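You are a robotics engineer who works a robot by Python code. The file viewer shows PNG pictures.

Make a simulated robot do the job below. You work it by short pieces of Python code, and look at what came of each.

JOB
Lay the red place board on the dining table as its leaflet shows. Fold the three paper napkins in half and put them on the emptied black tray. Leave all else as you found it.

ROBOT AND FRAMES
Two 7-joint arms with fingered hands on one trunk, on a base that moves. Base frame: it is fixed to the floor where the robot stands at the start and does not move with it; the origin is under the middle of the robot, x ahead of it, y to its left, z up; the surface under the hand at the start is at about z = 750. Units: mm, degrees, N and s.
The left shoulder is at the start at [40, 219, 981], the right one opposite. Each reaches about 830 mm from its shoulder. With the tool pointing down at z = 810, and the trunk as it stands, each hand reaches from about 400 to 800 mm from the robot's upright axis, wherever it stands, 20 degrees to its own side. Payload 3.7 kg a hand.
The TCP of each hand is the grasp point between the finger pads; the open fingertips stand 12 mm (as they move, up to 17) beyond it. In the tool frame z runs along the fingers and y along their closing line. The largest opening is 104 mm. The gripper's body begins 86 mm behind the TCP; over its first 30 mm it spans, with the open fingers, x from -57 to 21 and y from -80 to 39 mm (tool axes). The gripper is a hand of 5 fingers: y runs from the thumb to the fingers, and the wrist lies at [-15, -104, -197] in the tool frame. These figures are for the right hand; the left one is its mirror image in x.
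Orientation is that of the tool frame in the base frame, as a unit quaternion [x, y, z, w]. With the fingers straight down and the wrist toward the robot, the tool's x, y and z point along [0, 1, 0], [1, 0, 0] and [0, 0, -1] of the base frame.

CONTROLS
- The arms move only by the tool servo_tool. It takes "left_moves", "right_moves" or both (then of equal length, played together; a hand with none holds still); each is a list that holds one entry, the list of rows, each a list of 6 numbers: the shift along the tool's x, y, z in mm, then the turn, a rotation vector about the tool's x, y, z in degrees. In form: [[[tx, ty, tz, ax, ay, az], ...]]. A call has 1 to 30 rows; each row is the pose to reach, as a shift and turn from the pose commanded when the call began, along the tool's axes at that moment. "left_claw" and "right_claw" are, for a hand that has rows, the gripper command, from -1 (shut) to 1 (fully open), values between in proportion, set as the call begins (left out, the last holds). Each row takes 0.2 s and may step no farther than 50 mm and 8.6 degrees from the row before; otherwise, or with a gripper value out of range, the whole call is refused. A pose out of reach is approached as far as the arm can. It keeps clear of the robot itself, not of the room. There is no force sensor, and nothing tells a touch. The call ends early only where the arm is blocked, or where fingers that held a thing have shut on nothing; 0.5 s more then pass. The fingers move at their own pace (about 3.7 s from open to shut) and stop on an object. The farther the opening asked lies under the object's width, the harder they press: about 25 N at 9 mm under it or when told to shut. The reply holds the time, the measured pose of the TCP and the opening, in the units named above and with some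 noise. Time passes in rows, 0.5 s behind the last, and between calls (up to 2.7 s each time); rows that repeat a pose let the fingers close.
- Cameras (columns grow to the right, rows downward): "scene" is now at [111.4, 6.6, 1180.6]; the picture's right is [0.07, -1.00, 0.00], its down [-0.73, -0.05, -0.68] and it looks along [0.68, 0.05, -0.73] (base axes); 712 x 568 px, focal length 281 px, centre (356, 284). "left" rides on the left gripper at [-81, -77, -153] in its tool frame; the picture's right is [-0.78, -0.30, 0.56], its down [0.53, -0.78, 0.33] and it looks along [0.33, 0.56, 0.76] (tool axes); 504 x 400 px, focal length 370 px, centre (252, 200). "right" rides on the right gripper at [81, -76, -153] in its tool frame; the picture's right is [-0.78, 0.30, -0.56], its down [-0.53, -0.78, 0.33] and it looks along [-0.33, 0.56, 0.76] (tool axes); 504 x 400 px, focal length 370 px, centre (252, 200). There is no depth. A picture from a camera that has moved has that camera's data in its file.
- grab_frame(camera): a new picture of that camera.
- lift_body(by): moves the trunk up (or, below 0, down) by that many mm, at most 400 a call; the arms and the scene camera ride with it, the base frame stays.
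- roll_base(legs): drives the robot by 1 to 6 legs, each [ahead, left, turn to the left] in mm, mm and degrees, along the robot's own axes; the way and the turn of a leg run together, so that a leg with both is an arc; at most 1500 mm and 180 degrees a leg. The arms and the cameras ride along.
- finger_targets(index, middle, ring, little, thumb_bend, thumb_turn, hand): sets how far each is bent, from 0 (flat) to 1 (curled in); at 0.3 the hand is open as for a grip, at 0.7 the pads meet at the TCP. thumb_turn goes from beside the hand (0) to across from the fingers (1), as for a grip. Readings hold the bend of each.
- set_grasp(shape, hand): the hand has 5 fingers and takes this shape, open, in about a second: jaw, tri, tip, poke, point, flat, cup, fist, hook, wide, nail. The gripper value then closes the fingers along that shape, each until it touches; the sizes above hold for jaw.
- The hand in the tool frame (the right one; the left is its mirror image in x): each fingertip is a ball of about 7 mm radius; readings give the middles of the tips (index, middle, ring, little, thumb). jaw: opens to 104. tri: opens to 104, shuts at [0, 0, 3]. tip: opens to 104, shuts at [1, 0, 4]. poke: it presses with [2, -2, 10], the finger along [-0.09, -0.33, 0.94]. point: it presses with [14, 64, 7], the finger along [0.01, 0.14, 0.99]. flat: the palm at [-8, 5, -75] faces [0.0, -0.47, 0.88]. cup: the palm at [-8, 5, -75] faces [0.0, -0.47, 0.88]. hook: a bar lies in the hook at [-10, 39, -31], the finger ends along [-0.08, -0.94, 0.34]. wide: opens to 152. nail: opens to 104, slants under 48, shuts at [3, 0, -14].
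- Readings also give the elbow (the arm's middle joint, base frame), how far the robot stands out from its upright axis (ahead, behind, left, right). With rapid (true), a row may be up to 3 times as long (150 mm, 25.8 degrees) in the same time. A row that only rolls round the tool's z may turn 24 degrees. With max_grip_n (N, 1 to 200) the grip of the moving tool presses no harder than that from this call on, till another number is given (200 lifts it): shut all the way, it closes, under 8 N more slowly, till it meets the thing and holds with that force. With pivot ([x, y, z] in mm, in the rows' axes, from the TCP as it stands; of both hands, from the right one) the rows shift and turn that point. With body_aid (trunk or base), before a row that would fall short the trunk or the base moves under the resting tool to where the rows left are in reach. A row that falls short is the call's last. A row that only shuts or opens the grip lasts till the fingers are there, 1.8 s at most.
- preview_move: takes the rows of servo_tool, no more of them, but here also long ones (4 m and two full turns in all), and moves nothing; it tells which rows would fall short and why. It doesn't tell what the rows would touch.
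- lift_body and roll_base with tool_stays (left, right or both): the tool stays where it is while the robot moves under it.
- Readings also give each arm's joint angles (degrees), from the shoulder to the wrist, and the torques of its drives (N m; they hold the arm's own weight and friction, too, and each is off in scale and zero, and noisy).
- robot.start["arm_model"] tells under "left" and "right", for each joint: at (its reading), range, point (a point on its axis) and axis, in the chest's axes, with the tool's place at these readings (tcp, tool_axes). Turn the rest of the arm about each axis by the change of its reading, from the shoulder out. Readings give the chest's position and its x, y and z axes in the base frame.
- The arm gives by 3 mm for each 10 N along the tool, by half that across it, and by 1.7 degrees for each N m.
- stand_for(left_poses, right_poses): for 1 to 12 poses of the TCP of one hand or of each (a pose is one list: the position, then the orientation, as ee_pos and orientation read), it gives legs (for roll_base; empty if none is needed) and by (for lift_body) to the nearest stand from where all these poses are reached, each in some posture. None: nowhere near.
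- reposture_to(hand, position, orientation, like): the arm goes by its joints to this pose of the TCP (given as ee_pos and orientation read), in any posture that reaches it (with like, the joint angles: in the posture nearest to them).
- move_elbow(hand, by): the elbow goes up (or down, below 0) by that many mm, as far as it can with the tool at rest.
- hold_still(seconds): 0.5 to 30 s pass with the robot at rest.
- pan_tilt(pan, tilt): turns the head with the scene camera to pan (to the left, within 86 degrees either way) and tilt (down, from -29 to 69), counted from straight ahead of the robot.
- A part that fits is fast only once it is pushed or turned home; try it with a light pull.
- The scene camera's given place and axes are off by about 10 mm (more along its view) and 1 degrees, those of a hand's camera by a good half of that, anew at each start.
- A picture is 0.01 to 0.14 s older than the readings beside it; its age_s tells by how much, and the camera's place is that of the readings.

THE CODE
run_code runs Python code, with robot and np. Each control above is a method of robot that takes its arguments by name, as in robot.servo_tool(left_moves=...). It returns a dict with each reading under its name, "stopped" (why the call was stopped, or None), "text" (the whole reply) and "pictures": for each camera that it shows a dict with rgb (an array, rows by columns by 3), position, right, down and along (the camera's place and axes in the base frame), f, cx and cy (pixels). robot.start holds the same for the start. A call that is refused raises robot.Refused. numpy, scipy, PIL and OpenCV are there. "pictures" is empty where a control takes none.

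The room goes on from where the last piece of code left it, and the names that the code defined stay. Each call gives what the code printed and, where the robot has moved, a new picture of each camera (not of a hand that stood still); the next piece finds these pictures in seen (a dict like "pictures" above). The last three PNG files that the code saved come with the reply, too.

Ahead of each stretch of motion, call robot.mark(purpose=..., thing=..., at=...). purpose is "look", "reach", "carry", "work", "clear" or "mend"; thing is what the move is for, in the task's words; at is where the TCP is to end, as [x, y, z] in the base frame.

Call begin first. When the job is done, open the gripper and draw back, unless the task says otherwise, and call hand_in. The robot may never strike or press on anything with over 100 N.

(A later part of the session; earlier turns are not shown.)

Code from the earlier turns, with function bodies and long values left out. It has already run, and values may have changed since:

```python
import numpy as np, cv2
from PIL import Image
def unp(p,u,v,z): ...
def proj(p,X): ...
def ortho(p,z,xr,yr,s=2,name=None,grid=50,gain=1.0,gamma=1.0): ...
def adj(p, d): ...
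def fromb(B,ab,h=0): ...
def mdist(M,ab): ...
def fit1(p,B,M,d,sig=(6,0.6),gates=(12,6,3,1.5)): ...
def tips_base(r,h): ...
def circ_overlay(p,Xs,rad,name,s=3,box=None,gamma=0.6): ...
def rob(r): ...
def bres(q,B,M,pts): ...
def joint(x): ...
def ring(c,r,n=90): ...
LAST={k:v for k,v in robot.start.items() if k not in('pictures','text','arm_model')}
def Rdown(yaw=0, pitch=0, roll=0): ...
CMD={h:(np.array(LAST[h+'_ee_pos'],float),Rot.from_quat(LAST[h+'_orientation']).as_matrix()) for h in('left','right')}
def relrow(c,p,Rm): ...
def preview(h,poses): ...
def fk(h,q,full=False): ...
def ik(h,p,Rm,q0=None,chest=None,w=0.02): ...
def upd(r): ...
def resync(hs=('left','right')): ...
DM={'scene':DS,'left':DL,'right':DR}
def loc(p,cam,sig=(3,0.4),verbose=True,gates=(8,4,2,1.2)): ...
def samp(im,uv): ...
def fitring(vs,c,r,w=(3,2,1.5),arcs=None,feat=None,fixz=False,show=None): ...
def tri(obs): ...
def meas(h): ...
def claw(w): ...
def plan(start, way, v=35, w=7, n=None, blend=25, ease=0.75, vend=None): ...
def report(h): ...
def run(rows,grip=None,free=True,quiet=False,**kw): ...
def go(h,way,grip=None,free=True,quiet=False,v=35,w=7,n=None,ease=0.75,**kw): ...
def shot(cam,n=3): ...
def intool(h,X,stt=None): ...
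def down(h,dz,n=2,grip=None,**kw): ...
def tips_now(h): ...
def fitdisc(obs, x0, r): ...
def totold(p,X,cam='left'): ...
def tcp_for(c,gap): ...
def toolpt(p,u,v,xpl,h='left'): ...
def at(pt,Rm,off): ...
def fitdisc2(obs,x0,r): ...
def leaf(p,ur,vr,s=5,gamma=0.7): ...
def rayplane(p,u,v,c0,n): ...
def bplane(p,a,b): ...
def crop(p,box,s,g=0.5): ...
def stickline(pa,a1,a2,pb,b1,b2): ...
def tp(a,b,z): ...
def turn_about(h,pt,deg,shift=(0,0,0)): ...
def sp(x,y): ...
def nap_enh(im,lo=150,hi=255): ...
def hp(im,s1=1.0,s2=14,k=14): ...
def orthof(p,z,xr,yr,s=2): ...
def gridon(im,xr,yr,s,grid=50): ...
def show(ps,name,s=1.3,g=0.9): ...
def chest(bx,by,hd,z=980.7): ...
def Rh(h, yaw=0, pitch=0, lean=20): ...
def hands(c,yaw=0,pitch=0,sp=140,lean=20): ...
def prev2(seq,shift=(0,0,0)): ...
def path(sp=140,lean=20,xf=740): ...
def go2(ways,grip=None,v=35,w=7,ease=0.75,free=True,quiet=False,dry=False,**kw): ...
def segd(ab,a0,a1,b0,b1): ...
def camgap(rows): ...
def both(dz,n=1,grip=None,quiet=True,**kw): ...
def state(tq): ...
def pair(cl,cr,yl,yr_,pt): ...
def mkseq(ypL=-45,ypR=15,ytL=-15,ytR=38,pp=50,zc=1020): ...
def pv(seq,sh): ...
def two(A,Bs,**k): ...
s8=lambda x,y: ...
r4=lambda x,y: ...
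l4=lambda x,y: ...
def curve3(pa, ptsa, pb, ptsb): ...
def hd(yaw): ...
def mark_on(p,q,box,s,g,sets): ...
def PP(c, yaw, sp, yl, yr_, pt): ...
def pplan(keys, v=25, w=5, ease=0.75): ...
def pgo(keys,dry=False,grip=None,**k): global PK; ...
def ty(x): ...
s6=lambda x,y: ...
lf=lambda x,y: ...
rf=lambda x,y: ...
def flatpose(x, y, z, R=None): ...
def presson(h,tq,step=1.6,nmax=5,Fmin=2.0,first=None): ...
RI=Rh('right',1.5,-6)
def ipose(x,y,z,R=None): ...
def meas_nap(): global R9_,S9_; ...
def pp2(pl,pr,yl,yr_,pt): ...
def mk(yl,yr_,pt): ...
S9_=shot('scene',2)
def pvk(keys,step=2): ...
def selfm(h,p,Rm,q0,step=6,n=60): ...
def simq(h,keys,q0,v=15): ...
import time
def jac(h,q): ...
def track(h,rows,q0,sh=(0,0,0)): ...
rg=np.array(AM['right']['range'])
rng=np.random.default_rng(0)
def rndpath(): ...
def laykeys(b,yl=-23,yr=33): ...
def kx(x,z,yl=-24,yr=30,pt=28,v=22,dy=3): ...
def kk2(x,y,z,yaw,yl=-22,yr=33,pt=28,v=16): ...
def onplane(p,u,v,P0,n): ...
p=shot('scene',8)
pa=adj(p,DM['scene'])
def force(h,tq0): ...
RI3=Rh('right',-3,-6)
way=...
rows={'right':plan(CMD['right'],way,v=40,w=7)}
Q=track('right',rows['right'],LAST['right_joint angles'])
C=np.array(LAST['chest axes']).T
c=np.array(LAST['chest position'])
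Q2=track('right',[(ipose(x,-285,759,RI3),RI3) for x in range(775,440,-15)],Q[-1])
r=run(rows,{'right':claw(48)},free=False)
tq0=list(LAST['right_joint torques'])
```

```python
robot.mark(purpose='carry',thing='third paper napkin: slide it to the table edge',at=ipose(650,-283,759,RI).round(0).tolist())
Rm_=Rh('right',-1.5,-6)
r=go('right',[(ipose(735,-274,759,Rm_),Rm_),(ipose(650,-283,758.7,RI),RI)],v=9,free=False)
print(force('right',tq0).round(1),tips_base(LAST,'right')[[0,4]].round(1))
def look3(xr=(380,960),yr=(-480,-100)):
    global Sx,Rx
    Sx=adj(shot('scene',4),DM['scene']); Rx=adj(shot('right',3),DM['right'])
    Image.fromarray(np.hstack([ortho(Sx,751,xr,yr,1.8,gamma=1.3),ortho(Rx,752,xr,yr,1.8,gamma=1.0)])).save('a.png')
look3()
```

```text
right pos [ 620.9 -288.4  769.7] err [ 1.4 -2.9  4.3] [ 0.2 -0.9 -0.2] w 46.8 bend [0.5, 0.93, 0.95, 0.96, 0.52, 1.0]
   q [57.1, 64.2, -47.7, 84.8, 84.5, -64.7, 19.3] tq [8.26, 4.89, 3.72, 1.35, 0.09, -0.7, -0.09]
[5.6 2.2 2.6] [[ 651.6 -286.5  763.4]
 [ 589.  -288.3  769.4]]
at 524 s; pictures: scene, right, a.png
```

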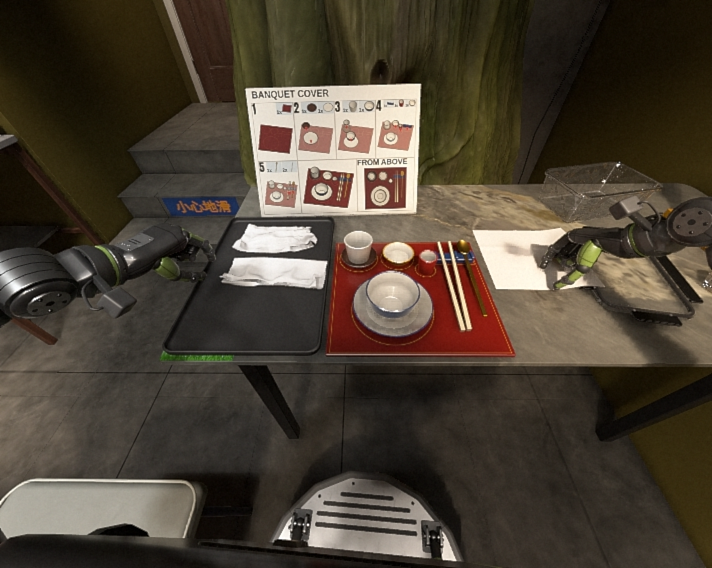

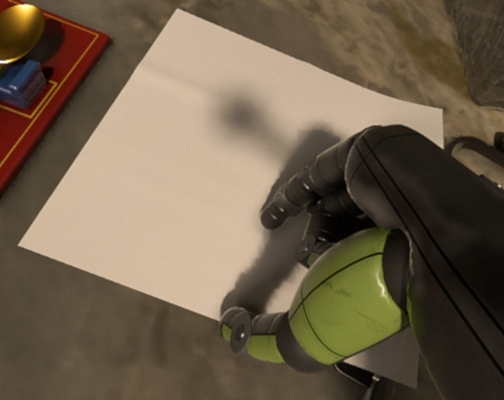

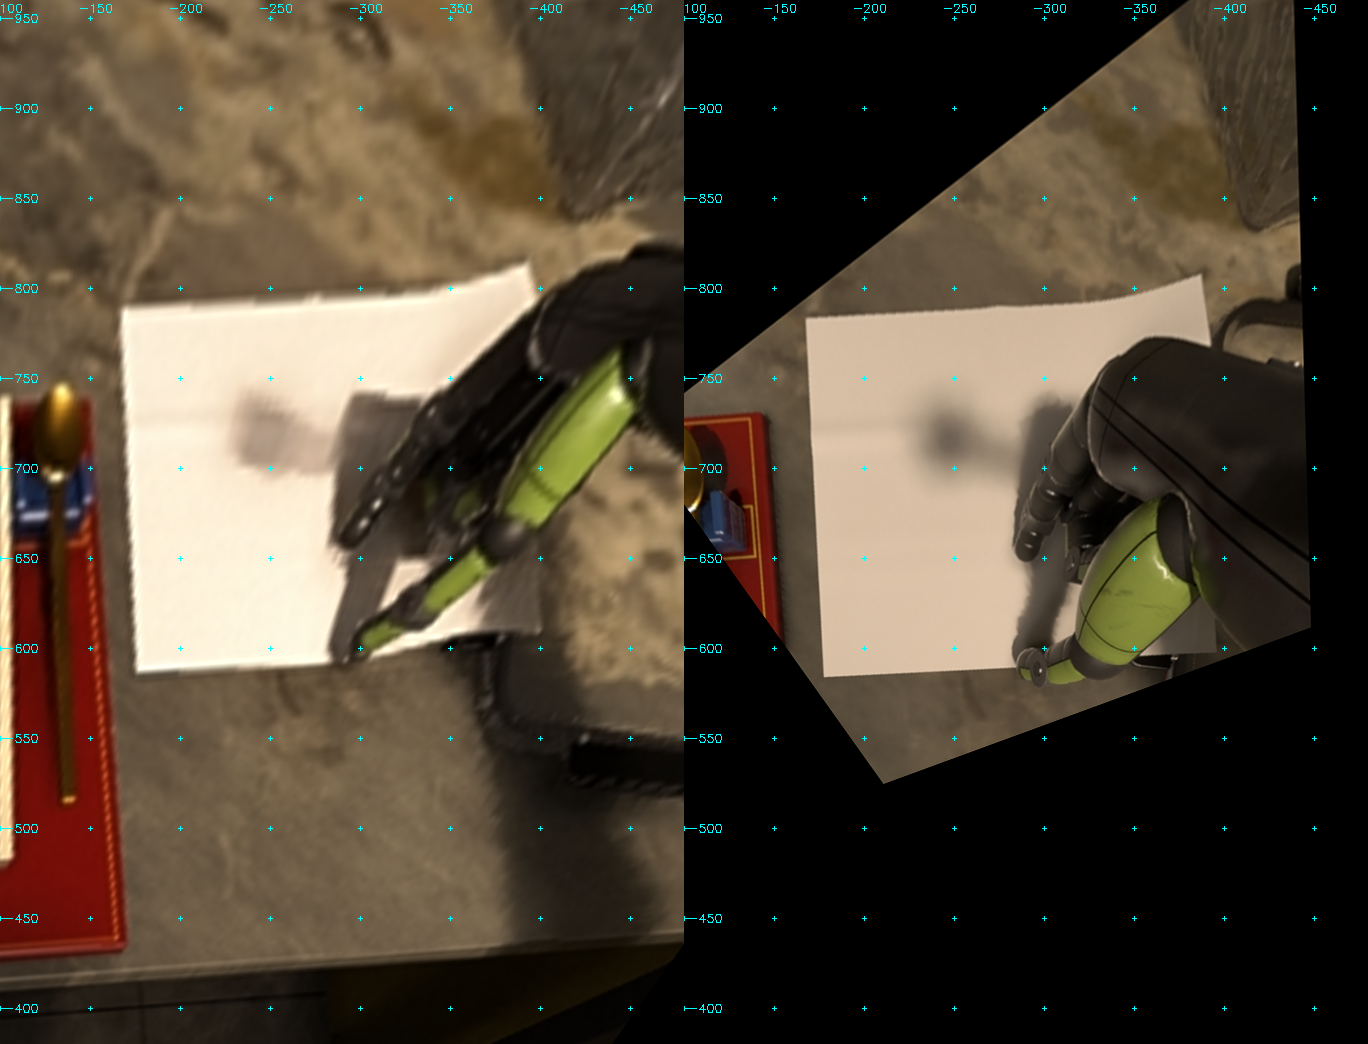

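```python
RI4=Rh('right',2.5,-6)
robot.mark(purpose='carry',thing='third paper napkin: slide it to the table edge',at=ipose(465,-290,759,RI4).round(0).tolist())
r=go('right',[(ipose(464,-290,758.8,RI4),RI4)],v=9,free=False)
print(tips_base(LAST,'right')[[0,4]].round(1))
look3((340,700))
```

```text
right pos [ 434.5 -295.7  768.5] err [ 1.  -2.7  3. ] [-0.  -0.7 -0.2] w 47.2 bend [0.51, 0.93, 0.95, 0.96, 0.52, 1.0]
   q [43.9, 104.7, -56.6, 121.6, 102.0, -38.7, 20.0] tq [2.5, 7.2, 4.34, -0.31, -0.09, -0.3, -0.13]
[[ 465.2 -293.3  762.1]
 [ 402.6 -296.2  768.3]]
at 528 s; pictures: scene, right, a.png
```

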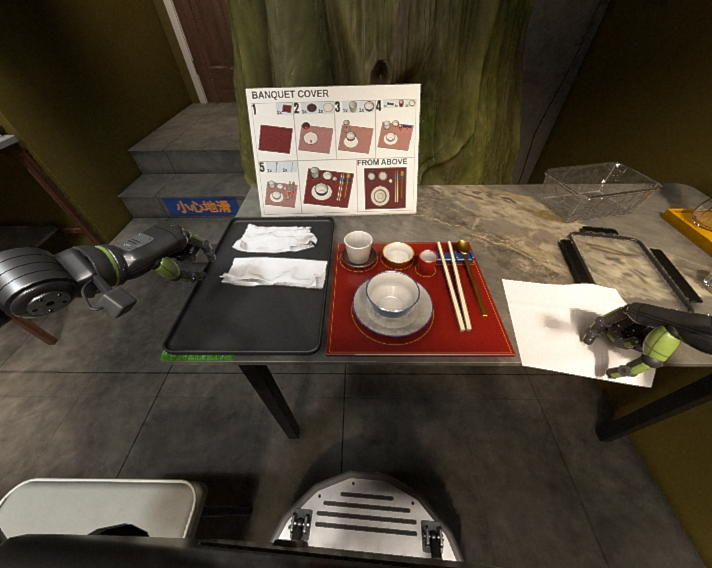

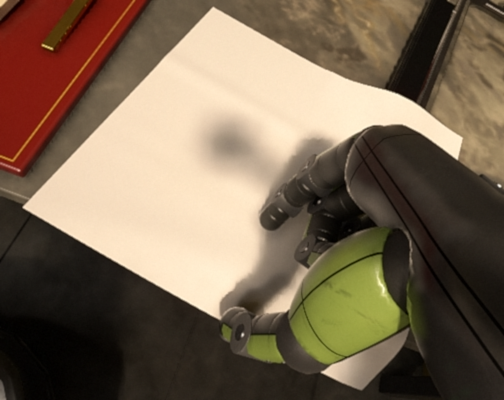

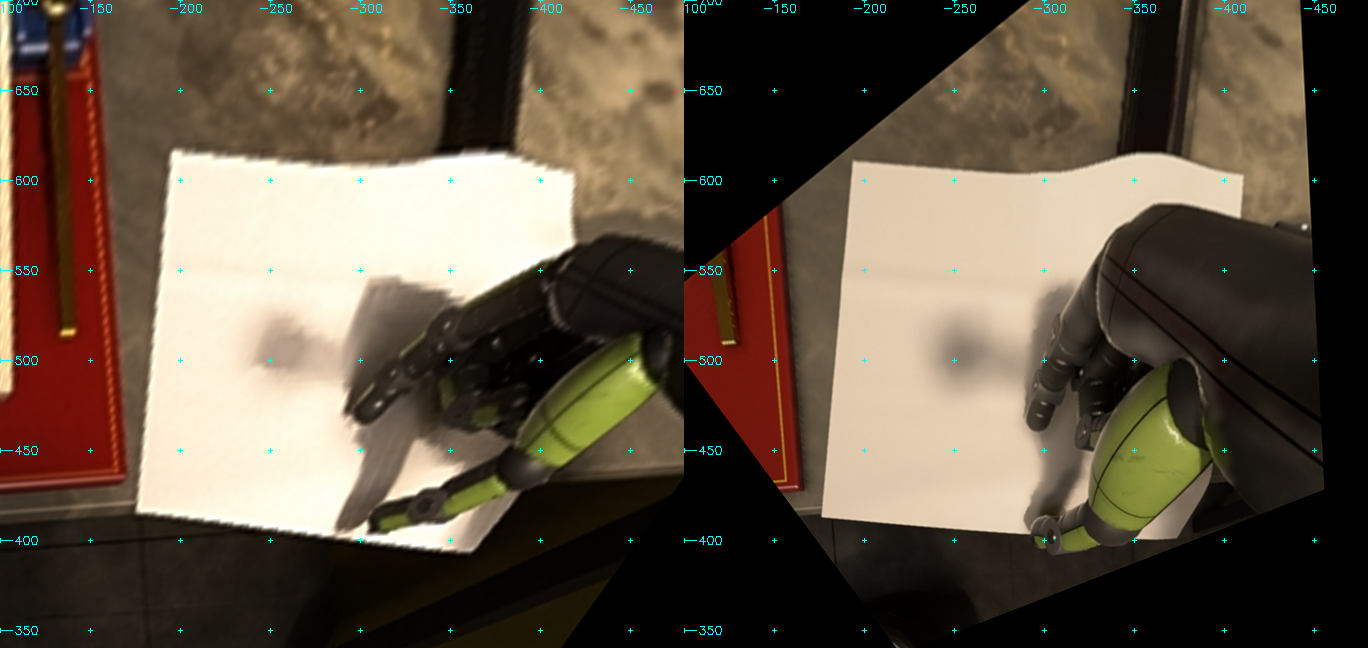

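```python
RI5=Rh('right',10,-6)
robot.mark(purpose='carry',thing='third paper napkin: square it to the table edge',at=ipose(466,-316,759,RI5).round(0).tolist())
r=go('right',[(ipose(465.5,-316,758.8,RI5),RI5)],v=7,w=3,free=False)
print(tips_base(LAST,'right')[[0,4]].round(1))
look3((340,700))
```

```text
right pos [ 435.1 -324.1  768. ] err [-0.6 -1.1  2.5] [ 0.3 -0.4  0. ] w 46.0 bend [0.52, 0.93, 0.95, 0.96, 0.52, 1.0]
   q [46.6, 103.0, -58.8, 112.7, 115.5, -44.6, -1.6] tq [2.66, 8.08, 4.69, -1.24, -0.41, 0.38, -0.1]
[[ 463.  -317.1  761. ]
 [ 403.6 -328.9  768. ]]
at 530 s; pictures: scene, right, a.png
```

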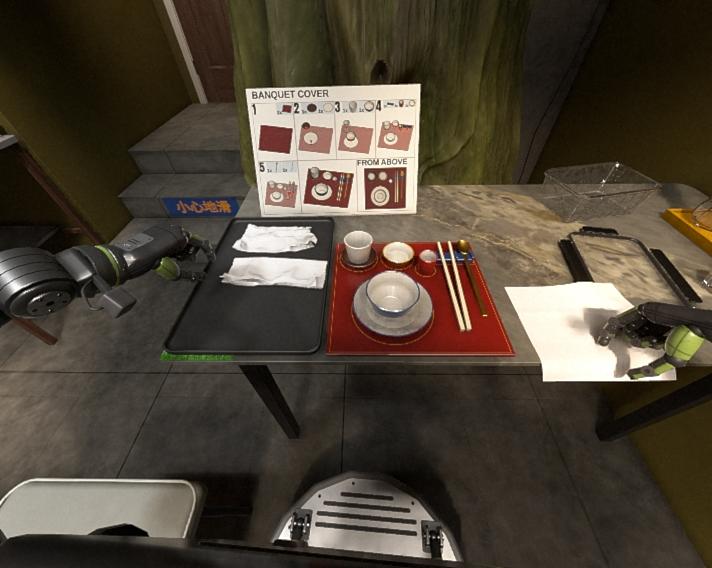

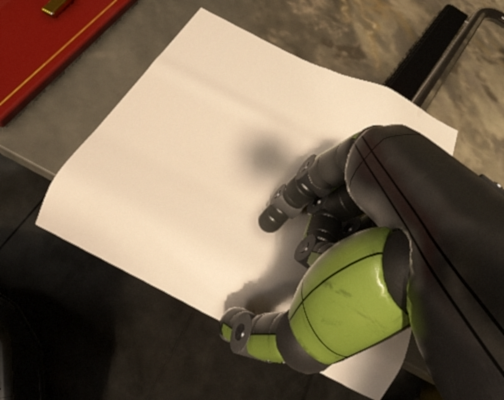

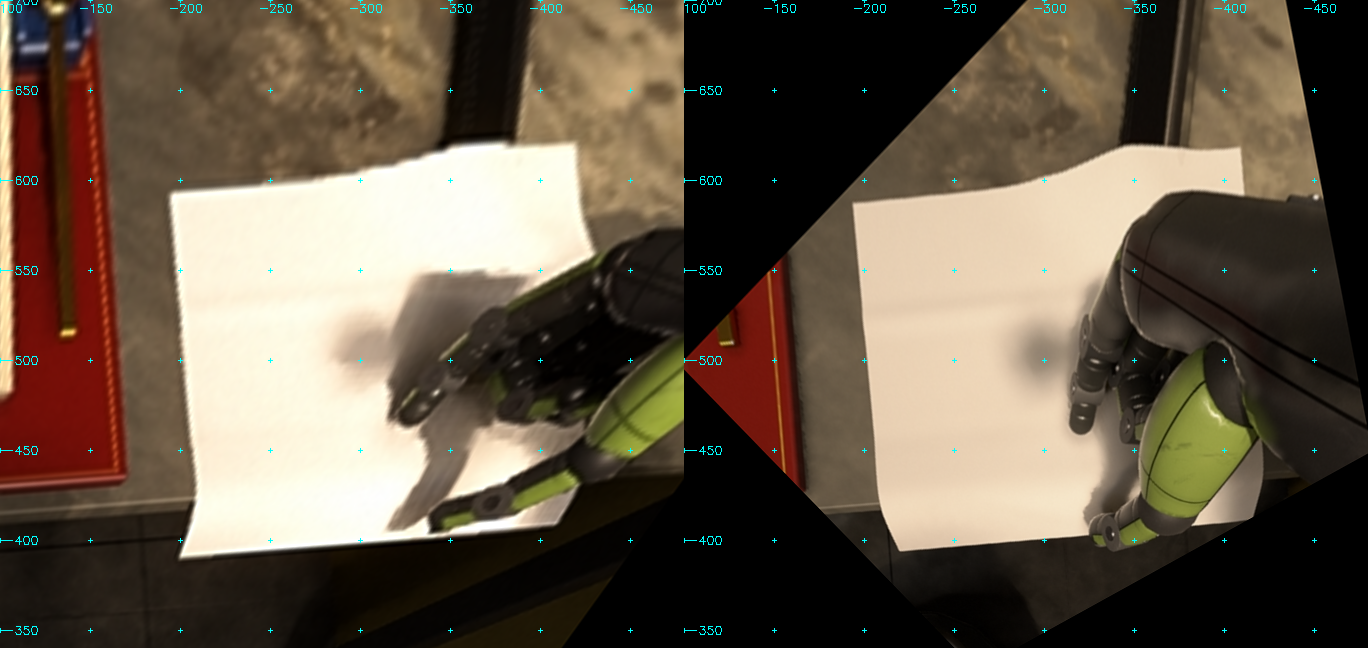

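```python
Image.fromarray(np.hstack([crop(Sx,(520,340,700,400),5,1.0),cv2.resize(crop(Rx,(0,150,504,400),1,1.0),(605,300))])).save('a.png')
print(tri([(Sx,543,381.3),(Rx,35.5,223.5)]), tri([(Sx,676,380),(Rx,379,401)]))
print(unp(Rx,52,181,751),unp(Rx,20,162,750),unp(Rx,201,8,751))
```

```text
(array([ 397.71341659, -210.31679168,  733.92951622]), [array([0.3, 0.6]), array([ 0.7, -1.8])]) (array([ 415.39818478, -422.58239356,  738.42761276]), [array([0.1, 0.1]), array([-0. , -0.2])])
[ 417.25076719 -208.80839231  751.        ] [ 416.83250449 -187.93300505  750.        ] [ 587.8171387  -193.21345637  751.        ]
at 530 s; pictures: a.png
```

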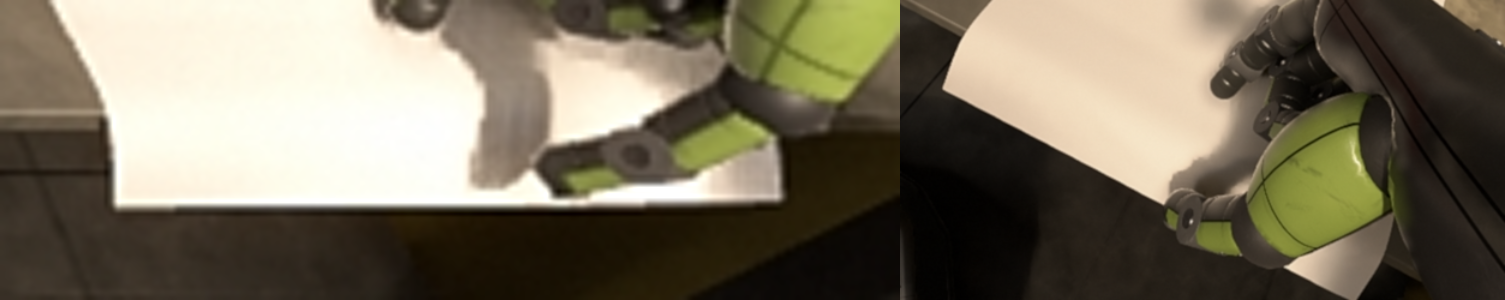

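```python
import linecache
ks=sorted([k for k in linecache.cache if k.startswith('code')],key=lambda s:int(s[4:]))
def seqrows(start,seq,v=20):
    return {h:plan(start[h],[H[h] for H in seq],v=v,w=5) for h in ['left','right']}
b0=np.array(LAST['robot x, y, heading'][:2]+[0])
for A3 in ([-25,-85,0],[-45,-85,0],[-5,-85,0]):
  for yr_,pt in ((22,50),(15,50),(22,55)):
    sh=np.array(A3)-b0; yl=-35
    pre=pp2(np.array([372,-185,875])-sh,np.array([378,-428,800])-sh,yl,yr_*0.7,38)
    out=[]
    for h in ['left','right']:
        Q0=track(h,plan(CMD[h],[pre[h]],v=20,w=5),LAST[h+'_joint angles'])
        st={k:(pre[k][0]+sh,pre[k][1]) for k in pre}
        seq=[pp2((378,-210,745),(386,-408,741),yl,yr_,pt),pp2((406,-227,750),(419,-402,750),yl,yr_,pt),pp2((412,-227,790),(425,-402,790),yl,yr_+2,42),pp2((450,-222,860),(462,-397,860),yl,28,32),pp2((480,-190,1015),(492,-365,1015),-34,28,28),PP((440,-60,1018),3,176,-30,28,28),PP((400,140,1015),3.6,176,-25,29,28)]
        Q1=track(h,seqrows(st,seq)[h],Q0[-1],sh=sh); Q=np.vstack([Q0,Q1]); out.append((np.minimum(Q-rg[:,0],rg[:,1]-Q).min(0).round(0).tolist(),round(np.abs(np.diff(Q,axis=0)).max()),Q[-1].round(0).tolist()))
    print(A3,yr_,pt,*out)
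```

```text
[-25, -85, 0] 22 50 ([76.0, 36.0, 53.0, -0.0, 64.0, 31.0, 87.0], 10, [76.0, 93.0, -41.0, 122.0, 100.0, -55.0, 11.0]) ([27.0, 23.0, -16.0, 9.0, 50.0, 27.0, 101.0], 41, [102.0, 7.0, -69.0, 111.0, 47.0, -88.0, 71.0])
[-25, -85, 0] 15 50 ([76.0, 36.0, 53.0, -0.0, 64.0, 31.0, 87.0], 10, [76.0, 93.0, -41.0, 122.0, 100.0, -55.0, 11.0]) ([26.0, 17.0, -18.0, 6.0, 50.0, 38.0, 91.0], 33, [116.0, 10.0, -82.0, 111.0, 55.0, -77.0, 81.0])
[-25, -85, 0] 22 55 ([75.0, 36.0, 51.0, -0.0, 64.0, 31.0, 83.0], 12, [77.0, 93.0, -42.0, 122.0, 100.0, -55.0, 11.0]) ([25.0, 18.0, -18.0, 9.0, 50.0, 26.0, 101.0], 43, [102.0, 6.0, -68.0, 111.0, 46.0, -89.0, 71.0])
[-45, -85, 0] 22 50 ([75.0, 36.0, 56.0, 2.0, 67.0, 35.0, 89.0], 10, [79.0, 88.0, -44.0, 119.0, 97.0, -56.0, 11.0]) ([20.0, 24.0, -21.0, 11.0, 50.0, 40.0, 94.0], 50, [114.0, 10.0, -82.0, 108.0, 54.0, -75.0, 78.0])
[-45, -85, 0] 15 50 ([75.0, 36.0, 56.0, 2.0, 67.0, 35.0, 89.0], 10, [79.0, 88.0, -44.0, 119.0, 97.0, -56.0, 11.0]) ([21.0, 23.0, -24.0, 8.0, 51.0, 51.0, 69.0], 40, [126.0, 11.0, -94.0, 108.0, 60.0, -64.0, 85.0])
[-45, -85, 0] 22 55 ([75.0, 36.0, 55.0, 2.0, 67.0, 35.0, 84.0], 12, [79.0, 88.0, -44.0, 119.0, 97.0, -56.0, 11.0]) ([18.0, 18.0, -21.0, 11.0, 50.0, 40.0, 94.0], 52, [114.0, 10.0, -81.0, 108.0, 54.0, -75.0, 78.0])
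[-5, -85, 0] 22 50 ([76.0, 36.0, 49.0, -3.0, 60.0, 26.0, 86.0], 10, [74.0, 98.0, -39.0, 125.0, 104.0, -52.0, 10.0]) ([34.0, 22.0, -11.0, 6.0, 50.0, 18.0, 104.0], 36, [96.0, 2.0, -62.0, 113.0, 42.0, -97.0, 68.0])
[-5, -85, 0] 15 50 ([76.0, 36.0, 49.0, -3.0, 60.0, 26.0, 86.0], 10, [74.0, 98.0, -39.0, 125.0, 104.0, -52.0, 10.0]) ([31.0, 14.0, -13.0, 3.0, 50.0, 30.0, 93.0], 34, [110.0, 8.0, -75.0, 113.0, 52.0, -85.0, 79.0])
[-5, -85, 0] 22 55 ([76.0, 36.0, 47.0, -3.0, 60.0, 26.0, 82.0], 12, [74.0, 98.0, -39.0, 125.0, 104.0, -53.0, 10.0]) ([32.0, 18.0, -14.0, 6.0, 50.0, 17.0, 105.0], 36, [95.0, 2.0, -61.0, 113.0, 41.0, -98.0, 67.0])
at 530 s; pictures: none, as the robot has not moved
```

```python
def mk3(yr_,pt,yl=-35):
    return [pp2((420,-170,875),(400,-420,805),yl,yr_*0.7,30),pp2((372,-190,810),(380,-428,790),yl,yr_,42),pp2((378,-210,745),(386,-408,741),yl,yr_,pt),pp2((406,-227,750),(419,-402,750),yl,yr_,pt),pp2((412,-227,790),(425,-402,790),yl,max(yr_,21),40),pp2((450,-222,860),(462,-397,860),yl,29,32),pp2((480,-190,1015),(492,-365,1015),-34,28,28),PP((460,-60,1018),3,176,-30,28,28),PP((430,140,1015),3.6,176,-25,29,28)]
for A3 in ([-25,-85,0],[-45,-85,0],[-5,-85,0]):
  for yr_,pt in ((22,50),(12,50),(22,44)):
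    print(A3,yr_,pt,[x[:140] for x in pv(mk3(yr_,pt),np.array(A3)-b0)])
```

```text
[-25, -85, 0] 22 50 ['right hand would fall short: row 9 (row 9: joint 2 at its end (1 is at the shoulder); short by 121.0 mm and 0.0 degrees; another posture of ']
[-25, -85, 0] 12 50 ['right hand would fall short: row 9 (row 9: joint 2 at its end (1 is at the shoulder); short by 121.0 mm and 0.0 degrees; another posture of ']
[-25, -85, 0] 22 44 ['right hand would fall short: row 9 (row 9: joint 2 at its end (1 is at the shoulder); short by 121.0 mm and 0.0 degrees; another posture of ']
[-45, -85, 0] 22 50 ['right hand would fall short: row 9 (row 9: joint 2 at its end (1 is at the shoulder); short by 124.0 mm and 0.0 degrees; another posture of ']
[-45, -85, 0] 12 50 ['every row is in reach']
[-45, -85, 0] 22 44 ['right hand would fall short: row 9 (row 9: joint 2 at its end (1 is at the shoulder); short by 124.0 mm and 0.0 degrees; another posture of ']
[-5, -85, 0] 22 50 ['every row is in reach']
[-5, -85, 0] 12 50 ['every row is in reach']
[-5, -85, 0] 22 44 ['every row is in reach']
at 530 s; pictures: scene
```

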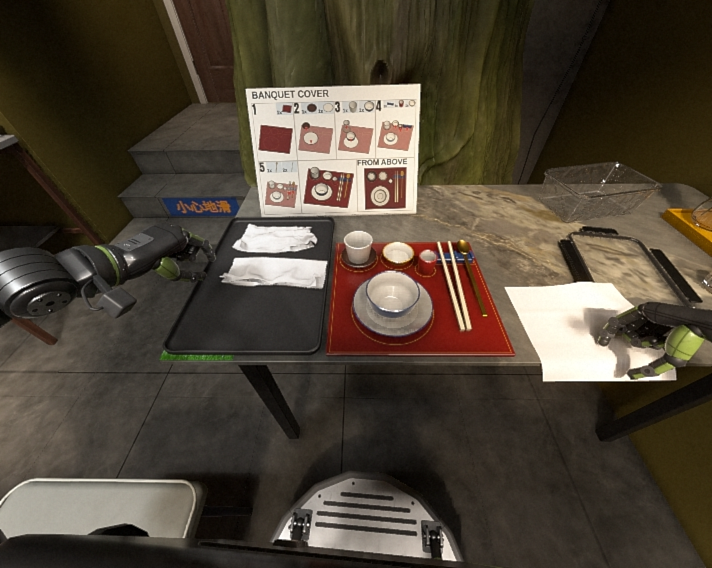

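```python
def pert(seq,s=4):
    return [{h:(H[h][0]+rng.normal(0,s,3),H[h][1]) for h in H} for H in seq]
t0=time.time()
for A3 in ([-5,-85,0],[10,-85,0],[-5,-110,0],[-5,-60,0]):
  for yr_,pt in ((22,50),(15,48)):
    o=[pv(pert(mk3(yr_,pt)),np.array(A3)-b0) for _ in range(4)]
    print(A3,yr_,pt,[ 'ok' if x==['every row is in reach'] else x[0][:70] for x in o])
print(time.time()-t0)
```

```text
[-5, -85, 0] 22 50 ['ok', 'right hand would fall short: row 9 (row 9: joint 2 at its end (1 is at', 'right hand would fall short: row 8, 9 (row 8: joint 2 at its end (1 is', 'ok']
[-5, -85, 0] 15 48 ['right hand would fall short: row 9 (row 9: joint 2 at its end (1 is at', 'right hand would fall short: row 9 (row 9: joint 2 at its end (1 is at', 'ok', 'ok']
[10, -85, 0] 22 50 ['ok', 'ok', 'ok', 'right hand would fall short: row 9 (row 9: joint 2 at its end (1 is at']
[10, -85, 0] 15 48 ['ok', 'ok', 'ok', 'ok']
[-5, -110, 0] 22 50 ['right hand would fall short: row 9 (row 9: joint 2 at its end (1 is at', 'right hand would fall short: row 9 (row 9: joint 2 at its end (1 is at', 'right hand would fall short: row 8, 9 (row 8: joint 2 at its end (1 is', 'right hand would fall short: row 9 (row 9: joint 2 at its end (1 is at']
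[-5, -110, 0] 15 48 ['ok', 'ok', 'ok', 'ok']
[-5, -60, 0] 22 50 ['right hand would fall short: row 8, 9 (row 8: joint 2, 7 at its end (1', 'ok', 'right hand would fall short: row 8, 9 (row 8: joint 2 at its end (1 is', 'ok']
[-5, -60, 0] 15 48 ['ok', 'ok', 'ok', 'ok']
13.640253067016602
at 530 s; pictures: scene
```

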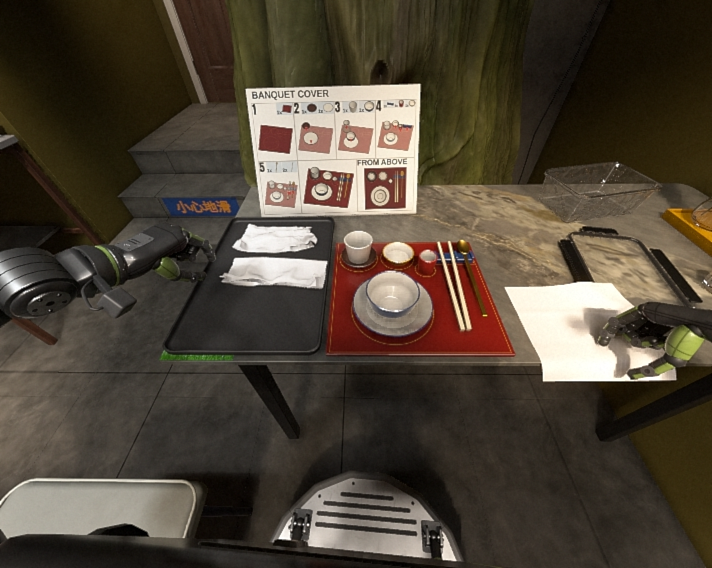

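```python
A3=np.array([8,-85,0]); sh=A3-b0
pre=mk3(15,48)[0]; pre={h:(pre[h][0]-sh,pre[h][1]) for h in pre}
robot.mark(purpose='carry',thing='third paper napkin: square it to the table edge',at=ipose(470,-316,759,RI5).round(0).tolist())
go('right',[(ipose(470.5,-315.5,759.6,RI5),RI5,4)],free=False,ease=0.3,quiet=True)
p0=CMD['right'][0].copy()
ways={'right':[(p0+[0,0,22],RI5,8),(pre['right'][0],pre['right'][1],14)],
      'left':[(np.array([515,270,872.]),Rdown(-27,29,0)),(pre['left'][0],pre['left'][1])]}
rows=go2(ways,dry=True,v=38); print(camgap(rows))
robot.mark(purpose='reach',thing='third paper napkin (near corners)',at=[419,-402,750])
r=run(rows,{'left':claw(40),'right':claw(40)})
b=LAST['robot x, y, heading']
r=robot.roll_base(legs=[[A3[0]-b[0],A3[1]-b[1],-b[2]]]); upd(r); resync(); print(r['stopped'],r['robot x, y, heading'])
L9_=shot('left',3); R9_=shot('right',3); S9_=shot('scene',5)
Sw=loc(S9_,'scene',sig=(4,0.4),gates=(10,5,2,1.2)); Rw=loc(R9_,'right',sig=(4,0.4),gates=(10,5,2,1.2)); Lw=loc(L9_,'left',sig=(4,0.4),gates=(10,5,2,1.2))
X1=np.array([410,-300,750.])
for p,c in [(S9_,'scene'),(R9_,'right'),(L9_,'left')]:
    if 'd' in p: print('told-world',c,(totold(p,X1,c)-X1).round(1))
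Image.fromarray(crop(S9_,(430,280,590,360),8,1.0)).save('a.png')
Image.fromarray(np.hstack([crop(L9_,(0,0,504,400),1.8,0.9),crop(R9_,(0,0,504,400),1.8,1.0)])).save('b.png')
```

```text
13 ['every row is in reach']
224.7903588149851
right pos [ 460.5 -264.6  806.7] err [-0.8 -1.9 -1.3] [ 0.3 -0.  -0. ] w 39.0 bend [0.54, 0.93, 0.95, 0.96, 0.55, 1.0]
   q [78.0, 109.7, -94.8, 141.9, 17.7, -23.9, 69.4] tq [2.25, 1.12, 5.02, 1.05, -0.46, 0.33, -0.02]
left pos [481.8 -13.6 879.4] err [ 0.2 -2.2  1.4] [-0.1 -0.2  0.1] w 39.0 bend [0.54, 0.93, 0.95, 0.96, 0.55, 1.0]
   q [79.1, 19.9, -76.2, 131.3, 24.9, -82.0, 70.8] tq [13.71, 0.05, 5.67, 0.15, -1.14, 0.39, 0.18]
None [10.4, -82.0, -0.2]
scene 51 0.34 [ 0.78 -0.31 -0.35  0.06  0.11  0.02]
no board
left 138 0.17 [ 1.07 -4.97  0.46  0.22 -0.    0.02]
told-world scene [-0.2  1.7 -1. ]
told-world left [-0.7  5.1 -3.1]
at 537 s; pictures: scene, right, left, a.png, b.png
```

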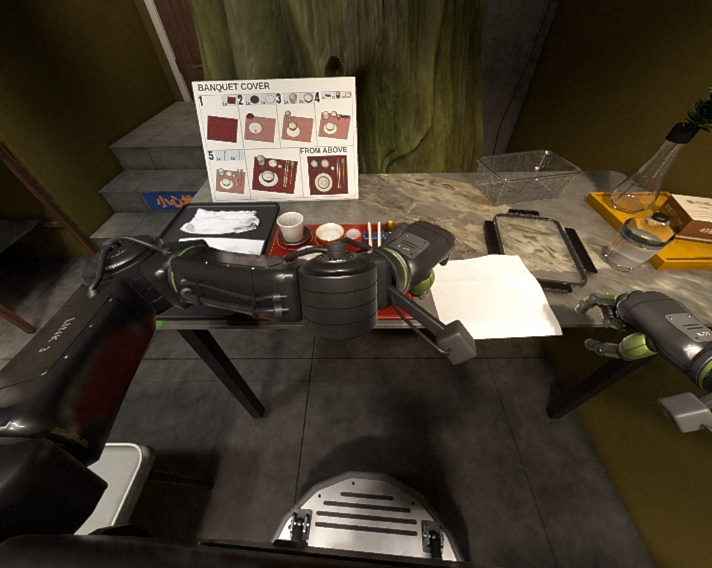

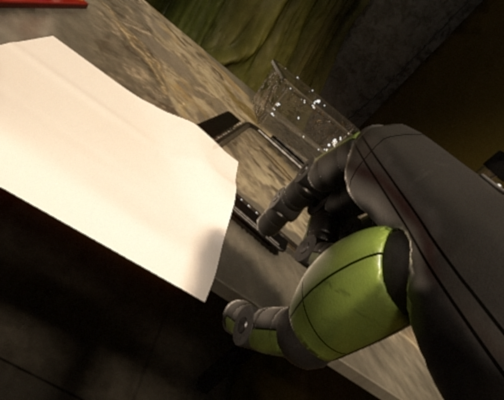

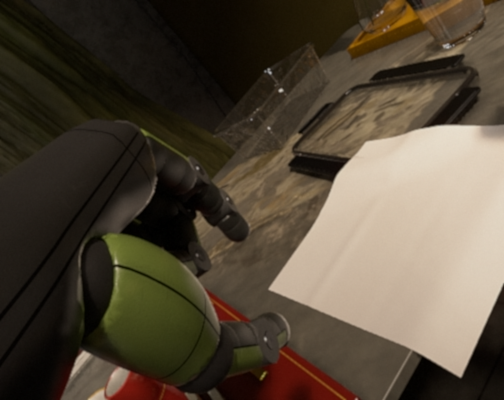

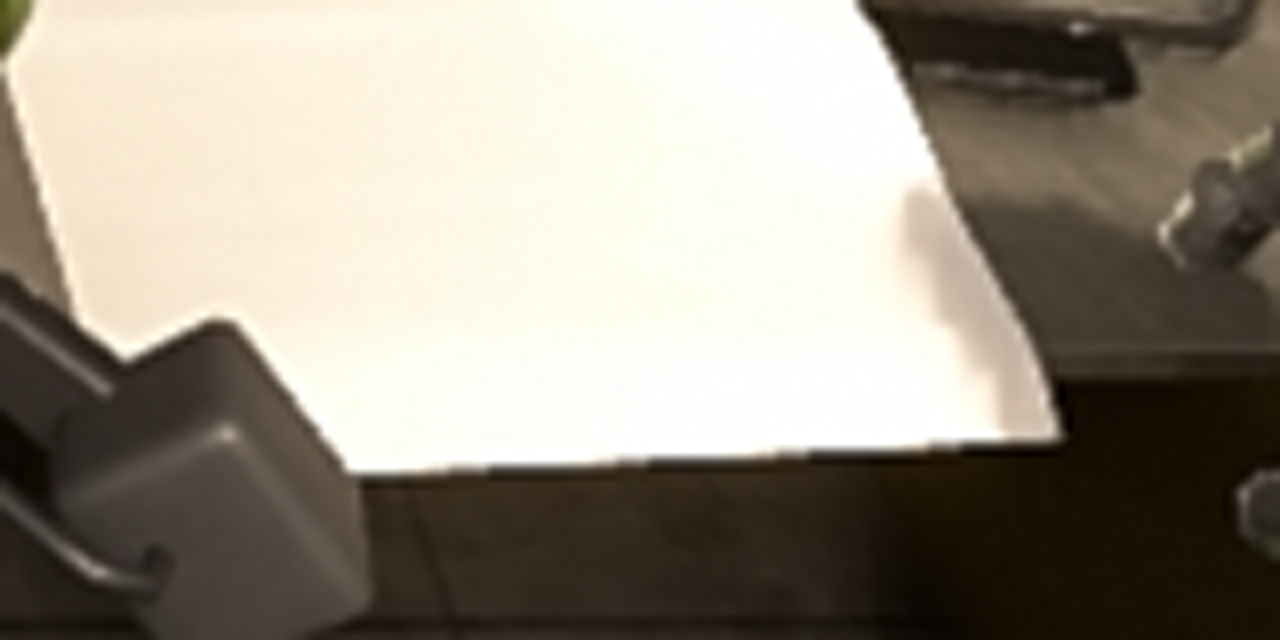

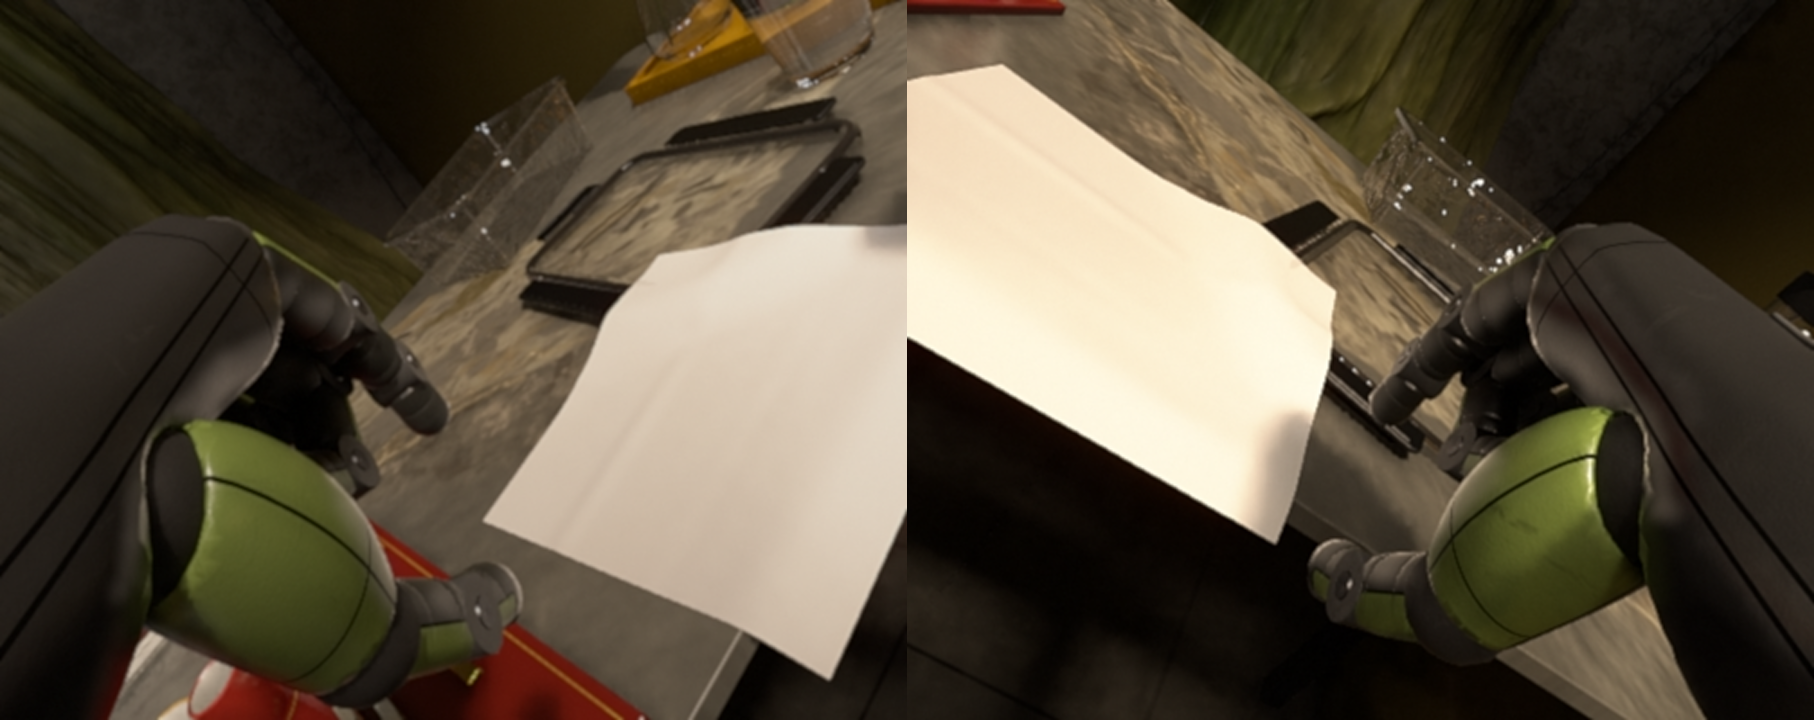

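```python
Sa=adj(S9_,DM['scene']); Ra=adj(R9_,DM['right']); La=adj(L9_,DM['left'])
nr=tri([(Sa,563,334.75),(Ra,205.5,302)]); print('nr',nr)
print('mid',curve3(Sa,[(476,339.2),(500,338),(530,336.4)],Ra,[(0,188),(205.5,302)]))
for z in (736,740,744,748): print(z,unp(Lw,461.5,377.5,z).round(1),proj(Sw,unp(Lw,461.5,377.5,z)).round(1),unp(La,461.5,377.5,z-3).round(1))
print('table R',unp(Ra,(1297-907)/1.8,497/1.8,750),unp(Sa,565,323.7,750),'L',unp(Lw,741/1.8,631/1.8,750),unp(La,741/1.8,631/1.8,747))
print('far-left',unp(Lw,269,289,751))
```

```text
nr (array([ 417.3368605 , -428.11339472,  746.2369158 ]), [array([ 0., -0.]), array([-0.1,  0. ])])
mid [[ 411.1 -279.9  725.    24.2]
 [ 407.5 -317.8  739.     0. ]
 [ 412.4 -370.8  742.2    0.1]]
736 [ 394.1 -218.5  736. ] [444.2 342.3] [ 393.2 -213.5  733. ]
740 [ 391.9 -217.6  740. ] [444.3 342.2] [ 391.  -212.6  737. ]
744 [ 389.6 -216.7  744. ] [444.4 342.1] [ 388.7 -211.7  741. ]
748 [ 387.3 -215.8  748. ] [444.6 342. ] [ 386.5 -210.7  745. ]
table R [ 441.09728298 -428.04692983  750.        ] [ 439.46032933 -438.70147904  750.        ] L [ 420.29570463 -214.57044022  750.        ] [ 419.37339608 -209.4581634   747.        ]
far-left [ 590.14609896 -196.04653506  751.        ]
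at 537 s; pictures: none, as the robot has not moved
```

```python
yl,yr_,pt=-35,15,48
H1=pp2((372,-192,810),(384,-424,785),yl,13,42); H2=pp2((380,-214,741),(397,-414,747),yl,yr_,pt); H3=pp2((414,-234,742),(430,-407,749),yl,yr_,pt); H4=pp2((408.5,-234,752),(426,-407,754.5),yl,yr_,pt)
ways={h:[(H1[h][0],H1[h][1],20),(H2[h][0],H2[h][1],16)] for h in H1}
rows=go2(ways,dry=True,w=5.5); print(camgap(rows))
rest=[PP((422,-320,788),5.5,174,-35,21,40),PP((463,-314,860),5,174,-35,30,32),PP((500,-285,1015),4,174,-34,28,28),PP((480,-60,1018),3.6,174,-30,28,28),PP((450,150,1015),3.6,174,-25,29,28)]
print(pv([H1,H2,H3,H4]+rest,(0,0,0)))
for h in ['left','right']:
    Q=track(h,plan(CMD[h],[H[h] for H in [H1,H2,H3,H4]+rest],v=15,w=4),LAST[h+'_joint angles']); print(np.minimum(Q-rg[:,0],rg[:,1]-Q).min(0).round(0)); 
print(Q[::5].round(0))
```

```text
10 ['every row is in reach']
197.75526784503586
['right hand would fall short: row 8, 9 (row 8: joint 2, 7 at its end (1 is at the shoulder); short by 108.0 mm and 0.0 degrees; another posture of the arm reaches the last pose; with body_aid the robot looks for a place from which ']
[73. 35. 44.  8. 64. 30. 83.]
[ 34. -42. -12.   2.  91.  92.  57.]
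[[  80.  110.  -99.  142.   13.  -23.   72.]
 [ 126.  127. -150.  133.  -26.   -4.   81.]
 [ 122.  111. -143.  131.  -17.   -8.   85.]
 [  21.  104.  -37.  125.   24.    1.   69.]
 [   1.  122.  -12.  120.   31.    8.   80.]
 [  -1.  138.   -8.  114.   37.   16.   90.]
 [  -1.  147.   -2.  115.   41.   14.   96.]
 [  -4.  150.   11.  120.   46.    2.   99.]
 [  -9.  155.   24.  122.   50.   -9.  103.]
 [ -13.  163.   35.  121.   54.  -16.  109.]
 [ -15.  174.   43.  116.   59.  -20.  114.]
 [ -14.  186.   47.  108.   69.  -20.  114.]]
at 537 s; pictures: scene
```

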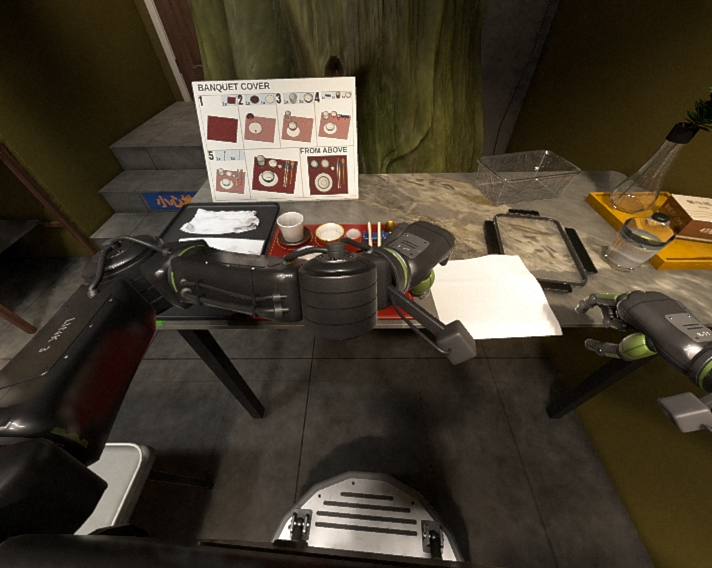

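```python
def cand():
    yr_=rng.uniform(8,32); pt=rng.uniform(39,48); y1=rng.uniform(15,33); p1=rng.uniform(30,42); y2=rng.uniform(20,36); p2=rng.uniform(26,34); x1=rng.uniform(420,435); x2=rng.uniform(450,490)
    S=[pp2((372,-192,810),(390,-424,785),yl,(10.5+yr_)/2,36),pp2((380,-214,740),(397,-414,747),yl,yr_,pt),pp2((415,-234,741),(430,-407,749),yl,yr_,pt),pp2((408.5,-234,752),(426,-407,754.5),yl,yr_,pt),
       PP((x1,-320,788),5.5,174,-35,y1,p1),PP((x2,-314,860),5,174,-35,y2,p2),PP((505,-285,1015),4,174,-34,28,28),PP((480,-60,1018),3.6,174,-30,28,28),PP((450,150,1015),3.6,174,-25,29,28)]
    return np.round([yr_,pt,x1,y1,p1,x2,y2,p2],1),S
res=[]; t0=time.time()
while time.time()-t0<40:
    a,S=cand(); Q=track('right',plan(CMD['right'],[H['right'] for H in S],v=15,w=4),LAST['right_joint angles']); m=np.minimum(Q-rg[:,0],rg[:,1]-Q); m[:,3]+=10
    res.append((m.min(),np.abs(np.diff(Q,axis=0)).max(),a,S,Q))
good=[x for x in res if x[0]>5]; print(len(res),len(good))
good.sort(key=lambda x:x[1])
for x in good[:8]: print(round(x[0],1),round(x[1],1),x[2],[y[:60] for y in pv(x[3],(0,0,0))])
print(good[0][4][::4].round(0))
```

```text
938 5
6.1 14.2 [ 31.1  39.7 422.8  15.2  30.1 470.5  28.2  30. ] ['every row is in reach']
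7.7 16.1 [ 31.   39.2 432.1  25.4  36.8 487.9  20.   32.8] ['every row is in reach']
6.6 18.2 [ 30.7  39.5 434.9  23.   34.8 484.7  23.6  29.4] ['every row is in reach']
6.1 19.4 [ 31.6  39.8 422.9  16.6  30.6 489.6  34.9  26.4] ['every row is in reach']
5.2 29.3 [ 28.7  39.1 432.7  19.9  31.1 456.7  30.2  33.4] ['every row is in reach']
[[  79.  110.  -96.  141.   16.  -22.   70.]
 [  98.  112. -122.  130.    0.    3.   70.]
 [ 117.  105. -141.  121.    3.    9.   65.]
 [  88.  101. -108.  133.   13.  -15.   68.]
 [  75.   98.  -83.  129.   57.  -18.   32.]
 [  77.   92.  -73.  121.   91.  -26.    1.]
 [  83.   87.  -67.  118.   92.  -39.    6.]
 [  90.   79.  -62.  112.   92.  -51.    9.]
 [  94.   73.  -62.  113.   87.  -57.   18.]
 [  96.   66.  -63.  118.   78.  -60.   31.]
 [  99.   57.  -65.  121.   70.  -65.   43.]
 [ 101.   47.  -67.  122.   64.  -70.   53.]
 [ 103.   36.  -69.  121.   58.  -74.   60.]
 [ 105.   25.  -71.  117.   54.  -78.   67.]
 [ 106.   15.  -73.  112.   51.  -80.   71.]
 [ 107.    6.  -75.  106.   50.  -81.   73.]]
at 537 s; pictures: scene
```

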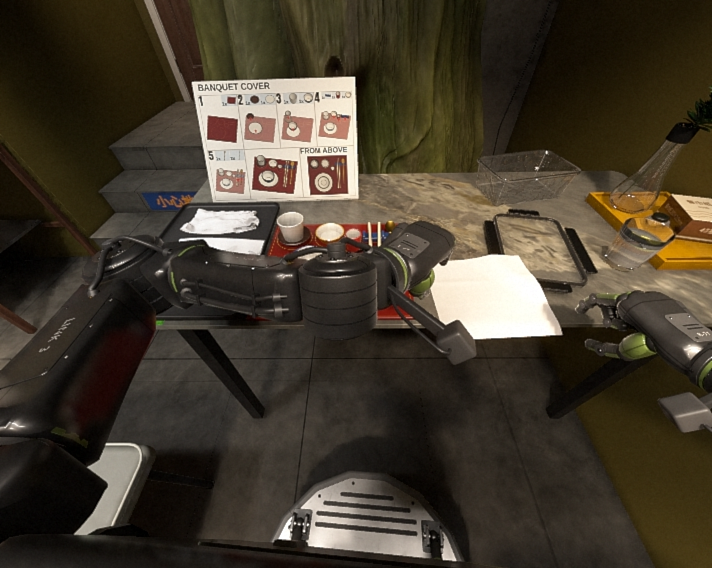

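```python
def mkS(yr_,pt,ptl=44):
    def two(pl,pr): return {'left':pp2(pl,pr,yl,yr_,ptl)['left'],'right':pp2(pl,pr,yl,yr_,pt)['right']}
    return [pp2((372,-192,810),(392,-426,785),yl,(10.5+yr_)/2,36),two((380,-214,740),(400,-422,747)),two((415,-234,741),(430,-407,749)),two((408.5,-234,752),(426,-407,754.5)),
       PP((425,-320,788),5.5,174,-35,yr_-4,33),PP((472,-314,860),5,174,-35,28,30),PP((505,-285,1015),4,174,-34,28,28),PP((480,-60,1018),3.6,174,-30,28,28),PP((450,150,1015),3.6,174,-25,29,28)]
for yr_,pt in [(30,40),(26,40),(30,43),(22,40),(26,37)]:
    o=[pv(pert(mkS(yr_,pt),2),(0,0,0)) for _ in range(4)]
    print(yr_,pt,[ 'ok' if x==['every row is in reach'] else x[0][:70] for x in o])
```

```text
30 40 ['ok', 'ok', 'ok', 'ok']
26 40 ['ok', 'ok', 'ok', 'ok']
30 43 ['ok', 'ok', 'ok', 'ok']
22 40 ['ok', 'ok', 'ok', 'ok']
26 37 ['ok', 'ok', 'ok', 'ok']
at 537 s; pictures: scene
```

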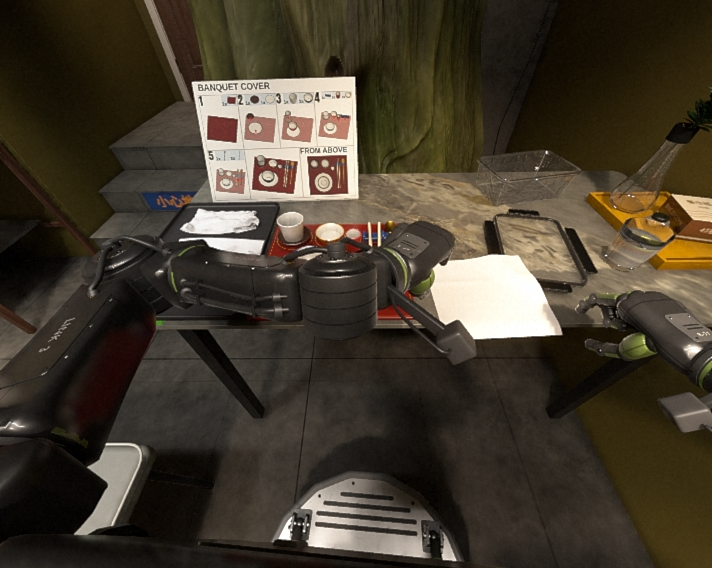

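```python
yl,yr_,pt=-35,26,42
H1=pp2((375,-192,810),(392,-426,785),yl,18,37); H2=pp2((382,-216,740),(400,-420,747),yl,yr_,pt)
ways={h:[(H1[h][0],H1[h][1],22),(H2[h][0],H2[h][1],16)] for h in H1}
rows=go2(ways,dry=True,w=5.5); print(camgap(rows))
robot.mark(purpose='reach',thing='third paper napkin (near corners)',at=[426,-406,754])
run(rows,{'left':claw(45),'right':claw(35)})
for h in ['left','right']: print(LAST[h+'_width'],tips_base(LAST,h)[[0,4]].round(1),LAST[h+'_elbow'])
L9_=shot('left',2); R9_=shot('right',2); S9_=shot('scene',3)
Ra=adj(R9_,DM['right']); La=adj(L9_,DM['left']); Sa=adj(S9_,DM['scene'])
edge=np.array([[394.6,-218.7,735],[397,-240,736],[407.5,-317.8,739],[412.4,-370.8,742.2],[415.5,-407,745],[417.3,-428.1,746.2]])
tab=np.array([[418,-190,750],[420.3,-214.5,750],[430,-320,750],[440,-428,750],[442,-450,750]]); dl=np.array([-0.9,5,-3])
a=mark_on(L9_,La,(160,0,500,400),2.4,0.7,[(edge+dl,(255,0,0)),(tab+dl,(0,255,0)),(tips_base(LAST,'left')[[0,4]],(0,128,255))])
b=mark_on(R9_,Ra,(0,0,340,400),2.4,0.7,[(edge,(255,0,0)),(tab,(0,255,0)),(tips_base(LAST,'right')[[0,4]],(0,128,255))])
Image.fromarray(np.hstack([a,b])).save('a.png')
```

```text
10 ['every row is in reach']
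222.30648094390034
left pos [ 379.6 -214.8  742.7] err [-0.5 -0.1  0.1] [ 0.1  0.2 -0.1] w 44.1 bend [0.52, 0.93, 0.95, 0.96, 0.53, 1.0]
   q [59.0, 14.9, -100.4, 125.5, -22.7, -78.2, 84.4] tq [12.62, -1.03, 4.78, 3.11, -1.17, 0.15, 0.2]
right pos [ 397.8 -421.2  750.3] err [-0.1 -0.2  0.7] [-0.2  0.1 -0.1] w 34.7 bend [0.55, 0.93, 0.95, 0.96, 0.56, 1.0]
   q [117.1, 115.6, -141.2, 125.6, -6.9, 8.0, 69.7] tq [0.97, -6.34, 5.17, 2.98, 0.07, 0.36, -0.01]
44.1 [[ 399.2 -228.9  759.2]
 [ 363.4 -202.7  719.9]] [313.8, 196.0, 814.9]
34.7 [[ 417.7 -412.   763.7]
 [ 382.4 -428.6  731.4]] [-56.8, -595.1, 908.1]
at 540 s; pictures: scene, right, left, a.png
```

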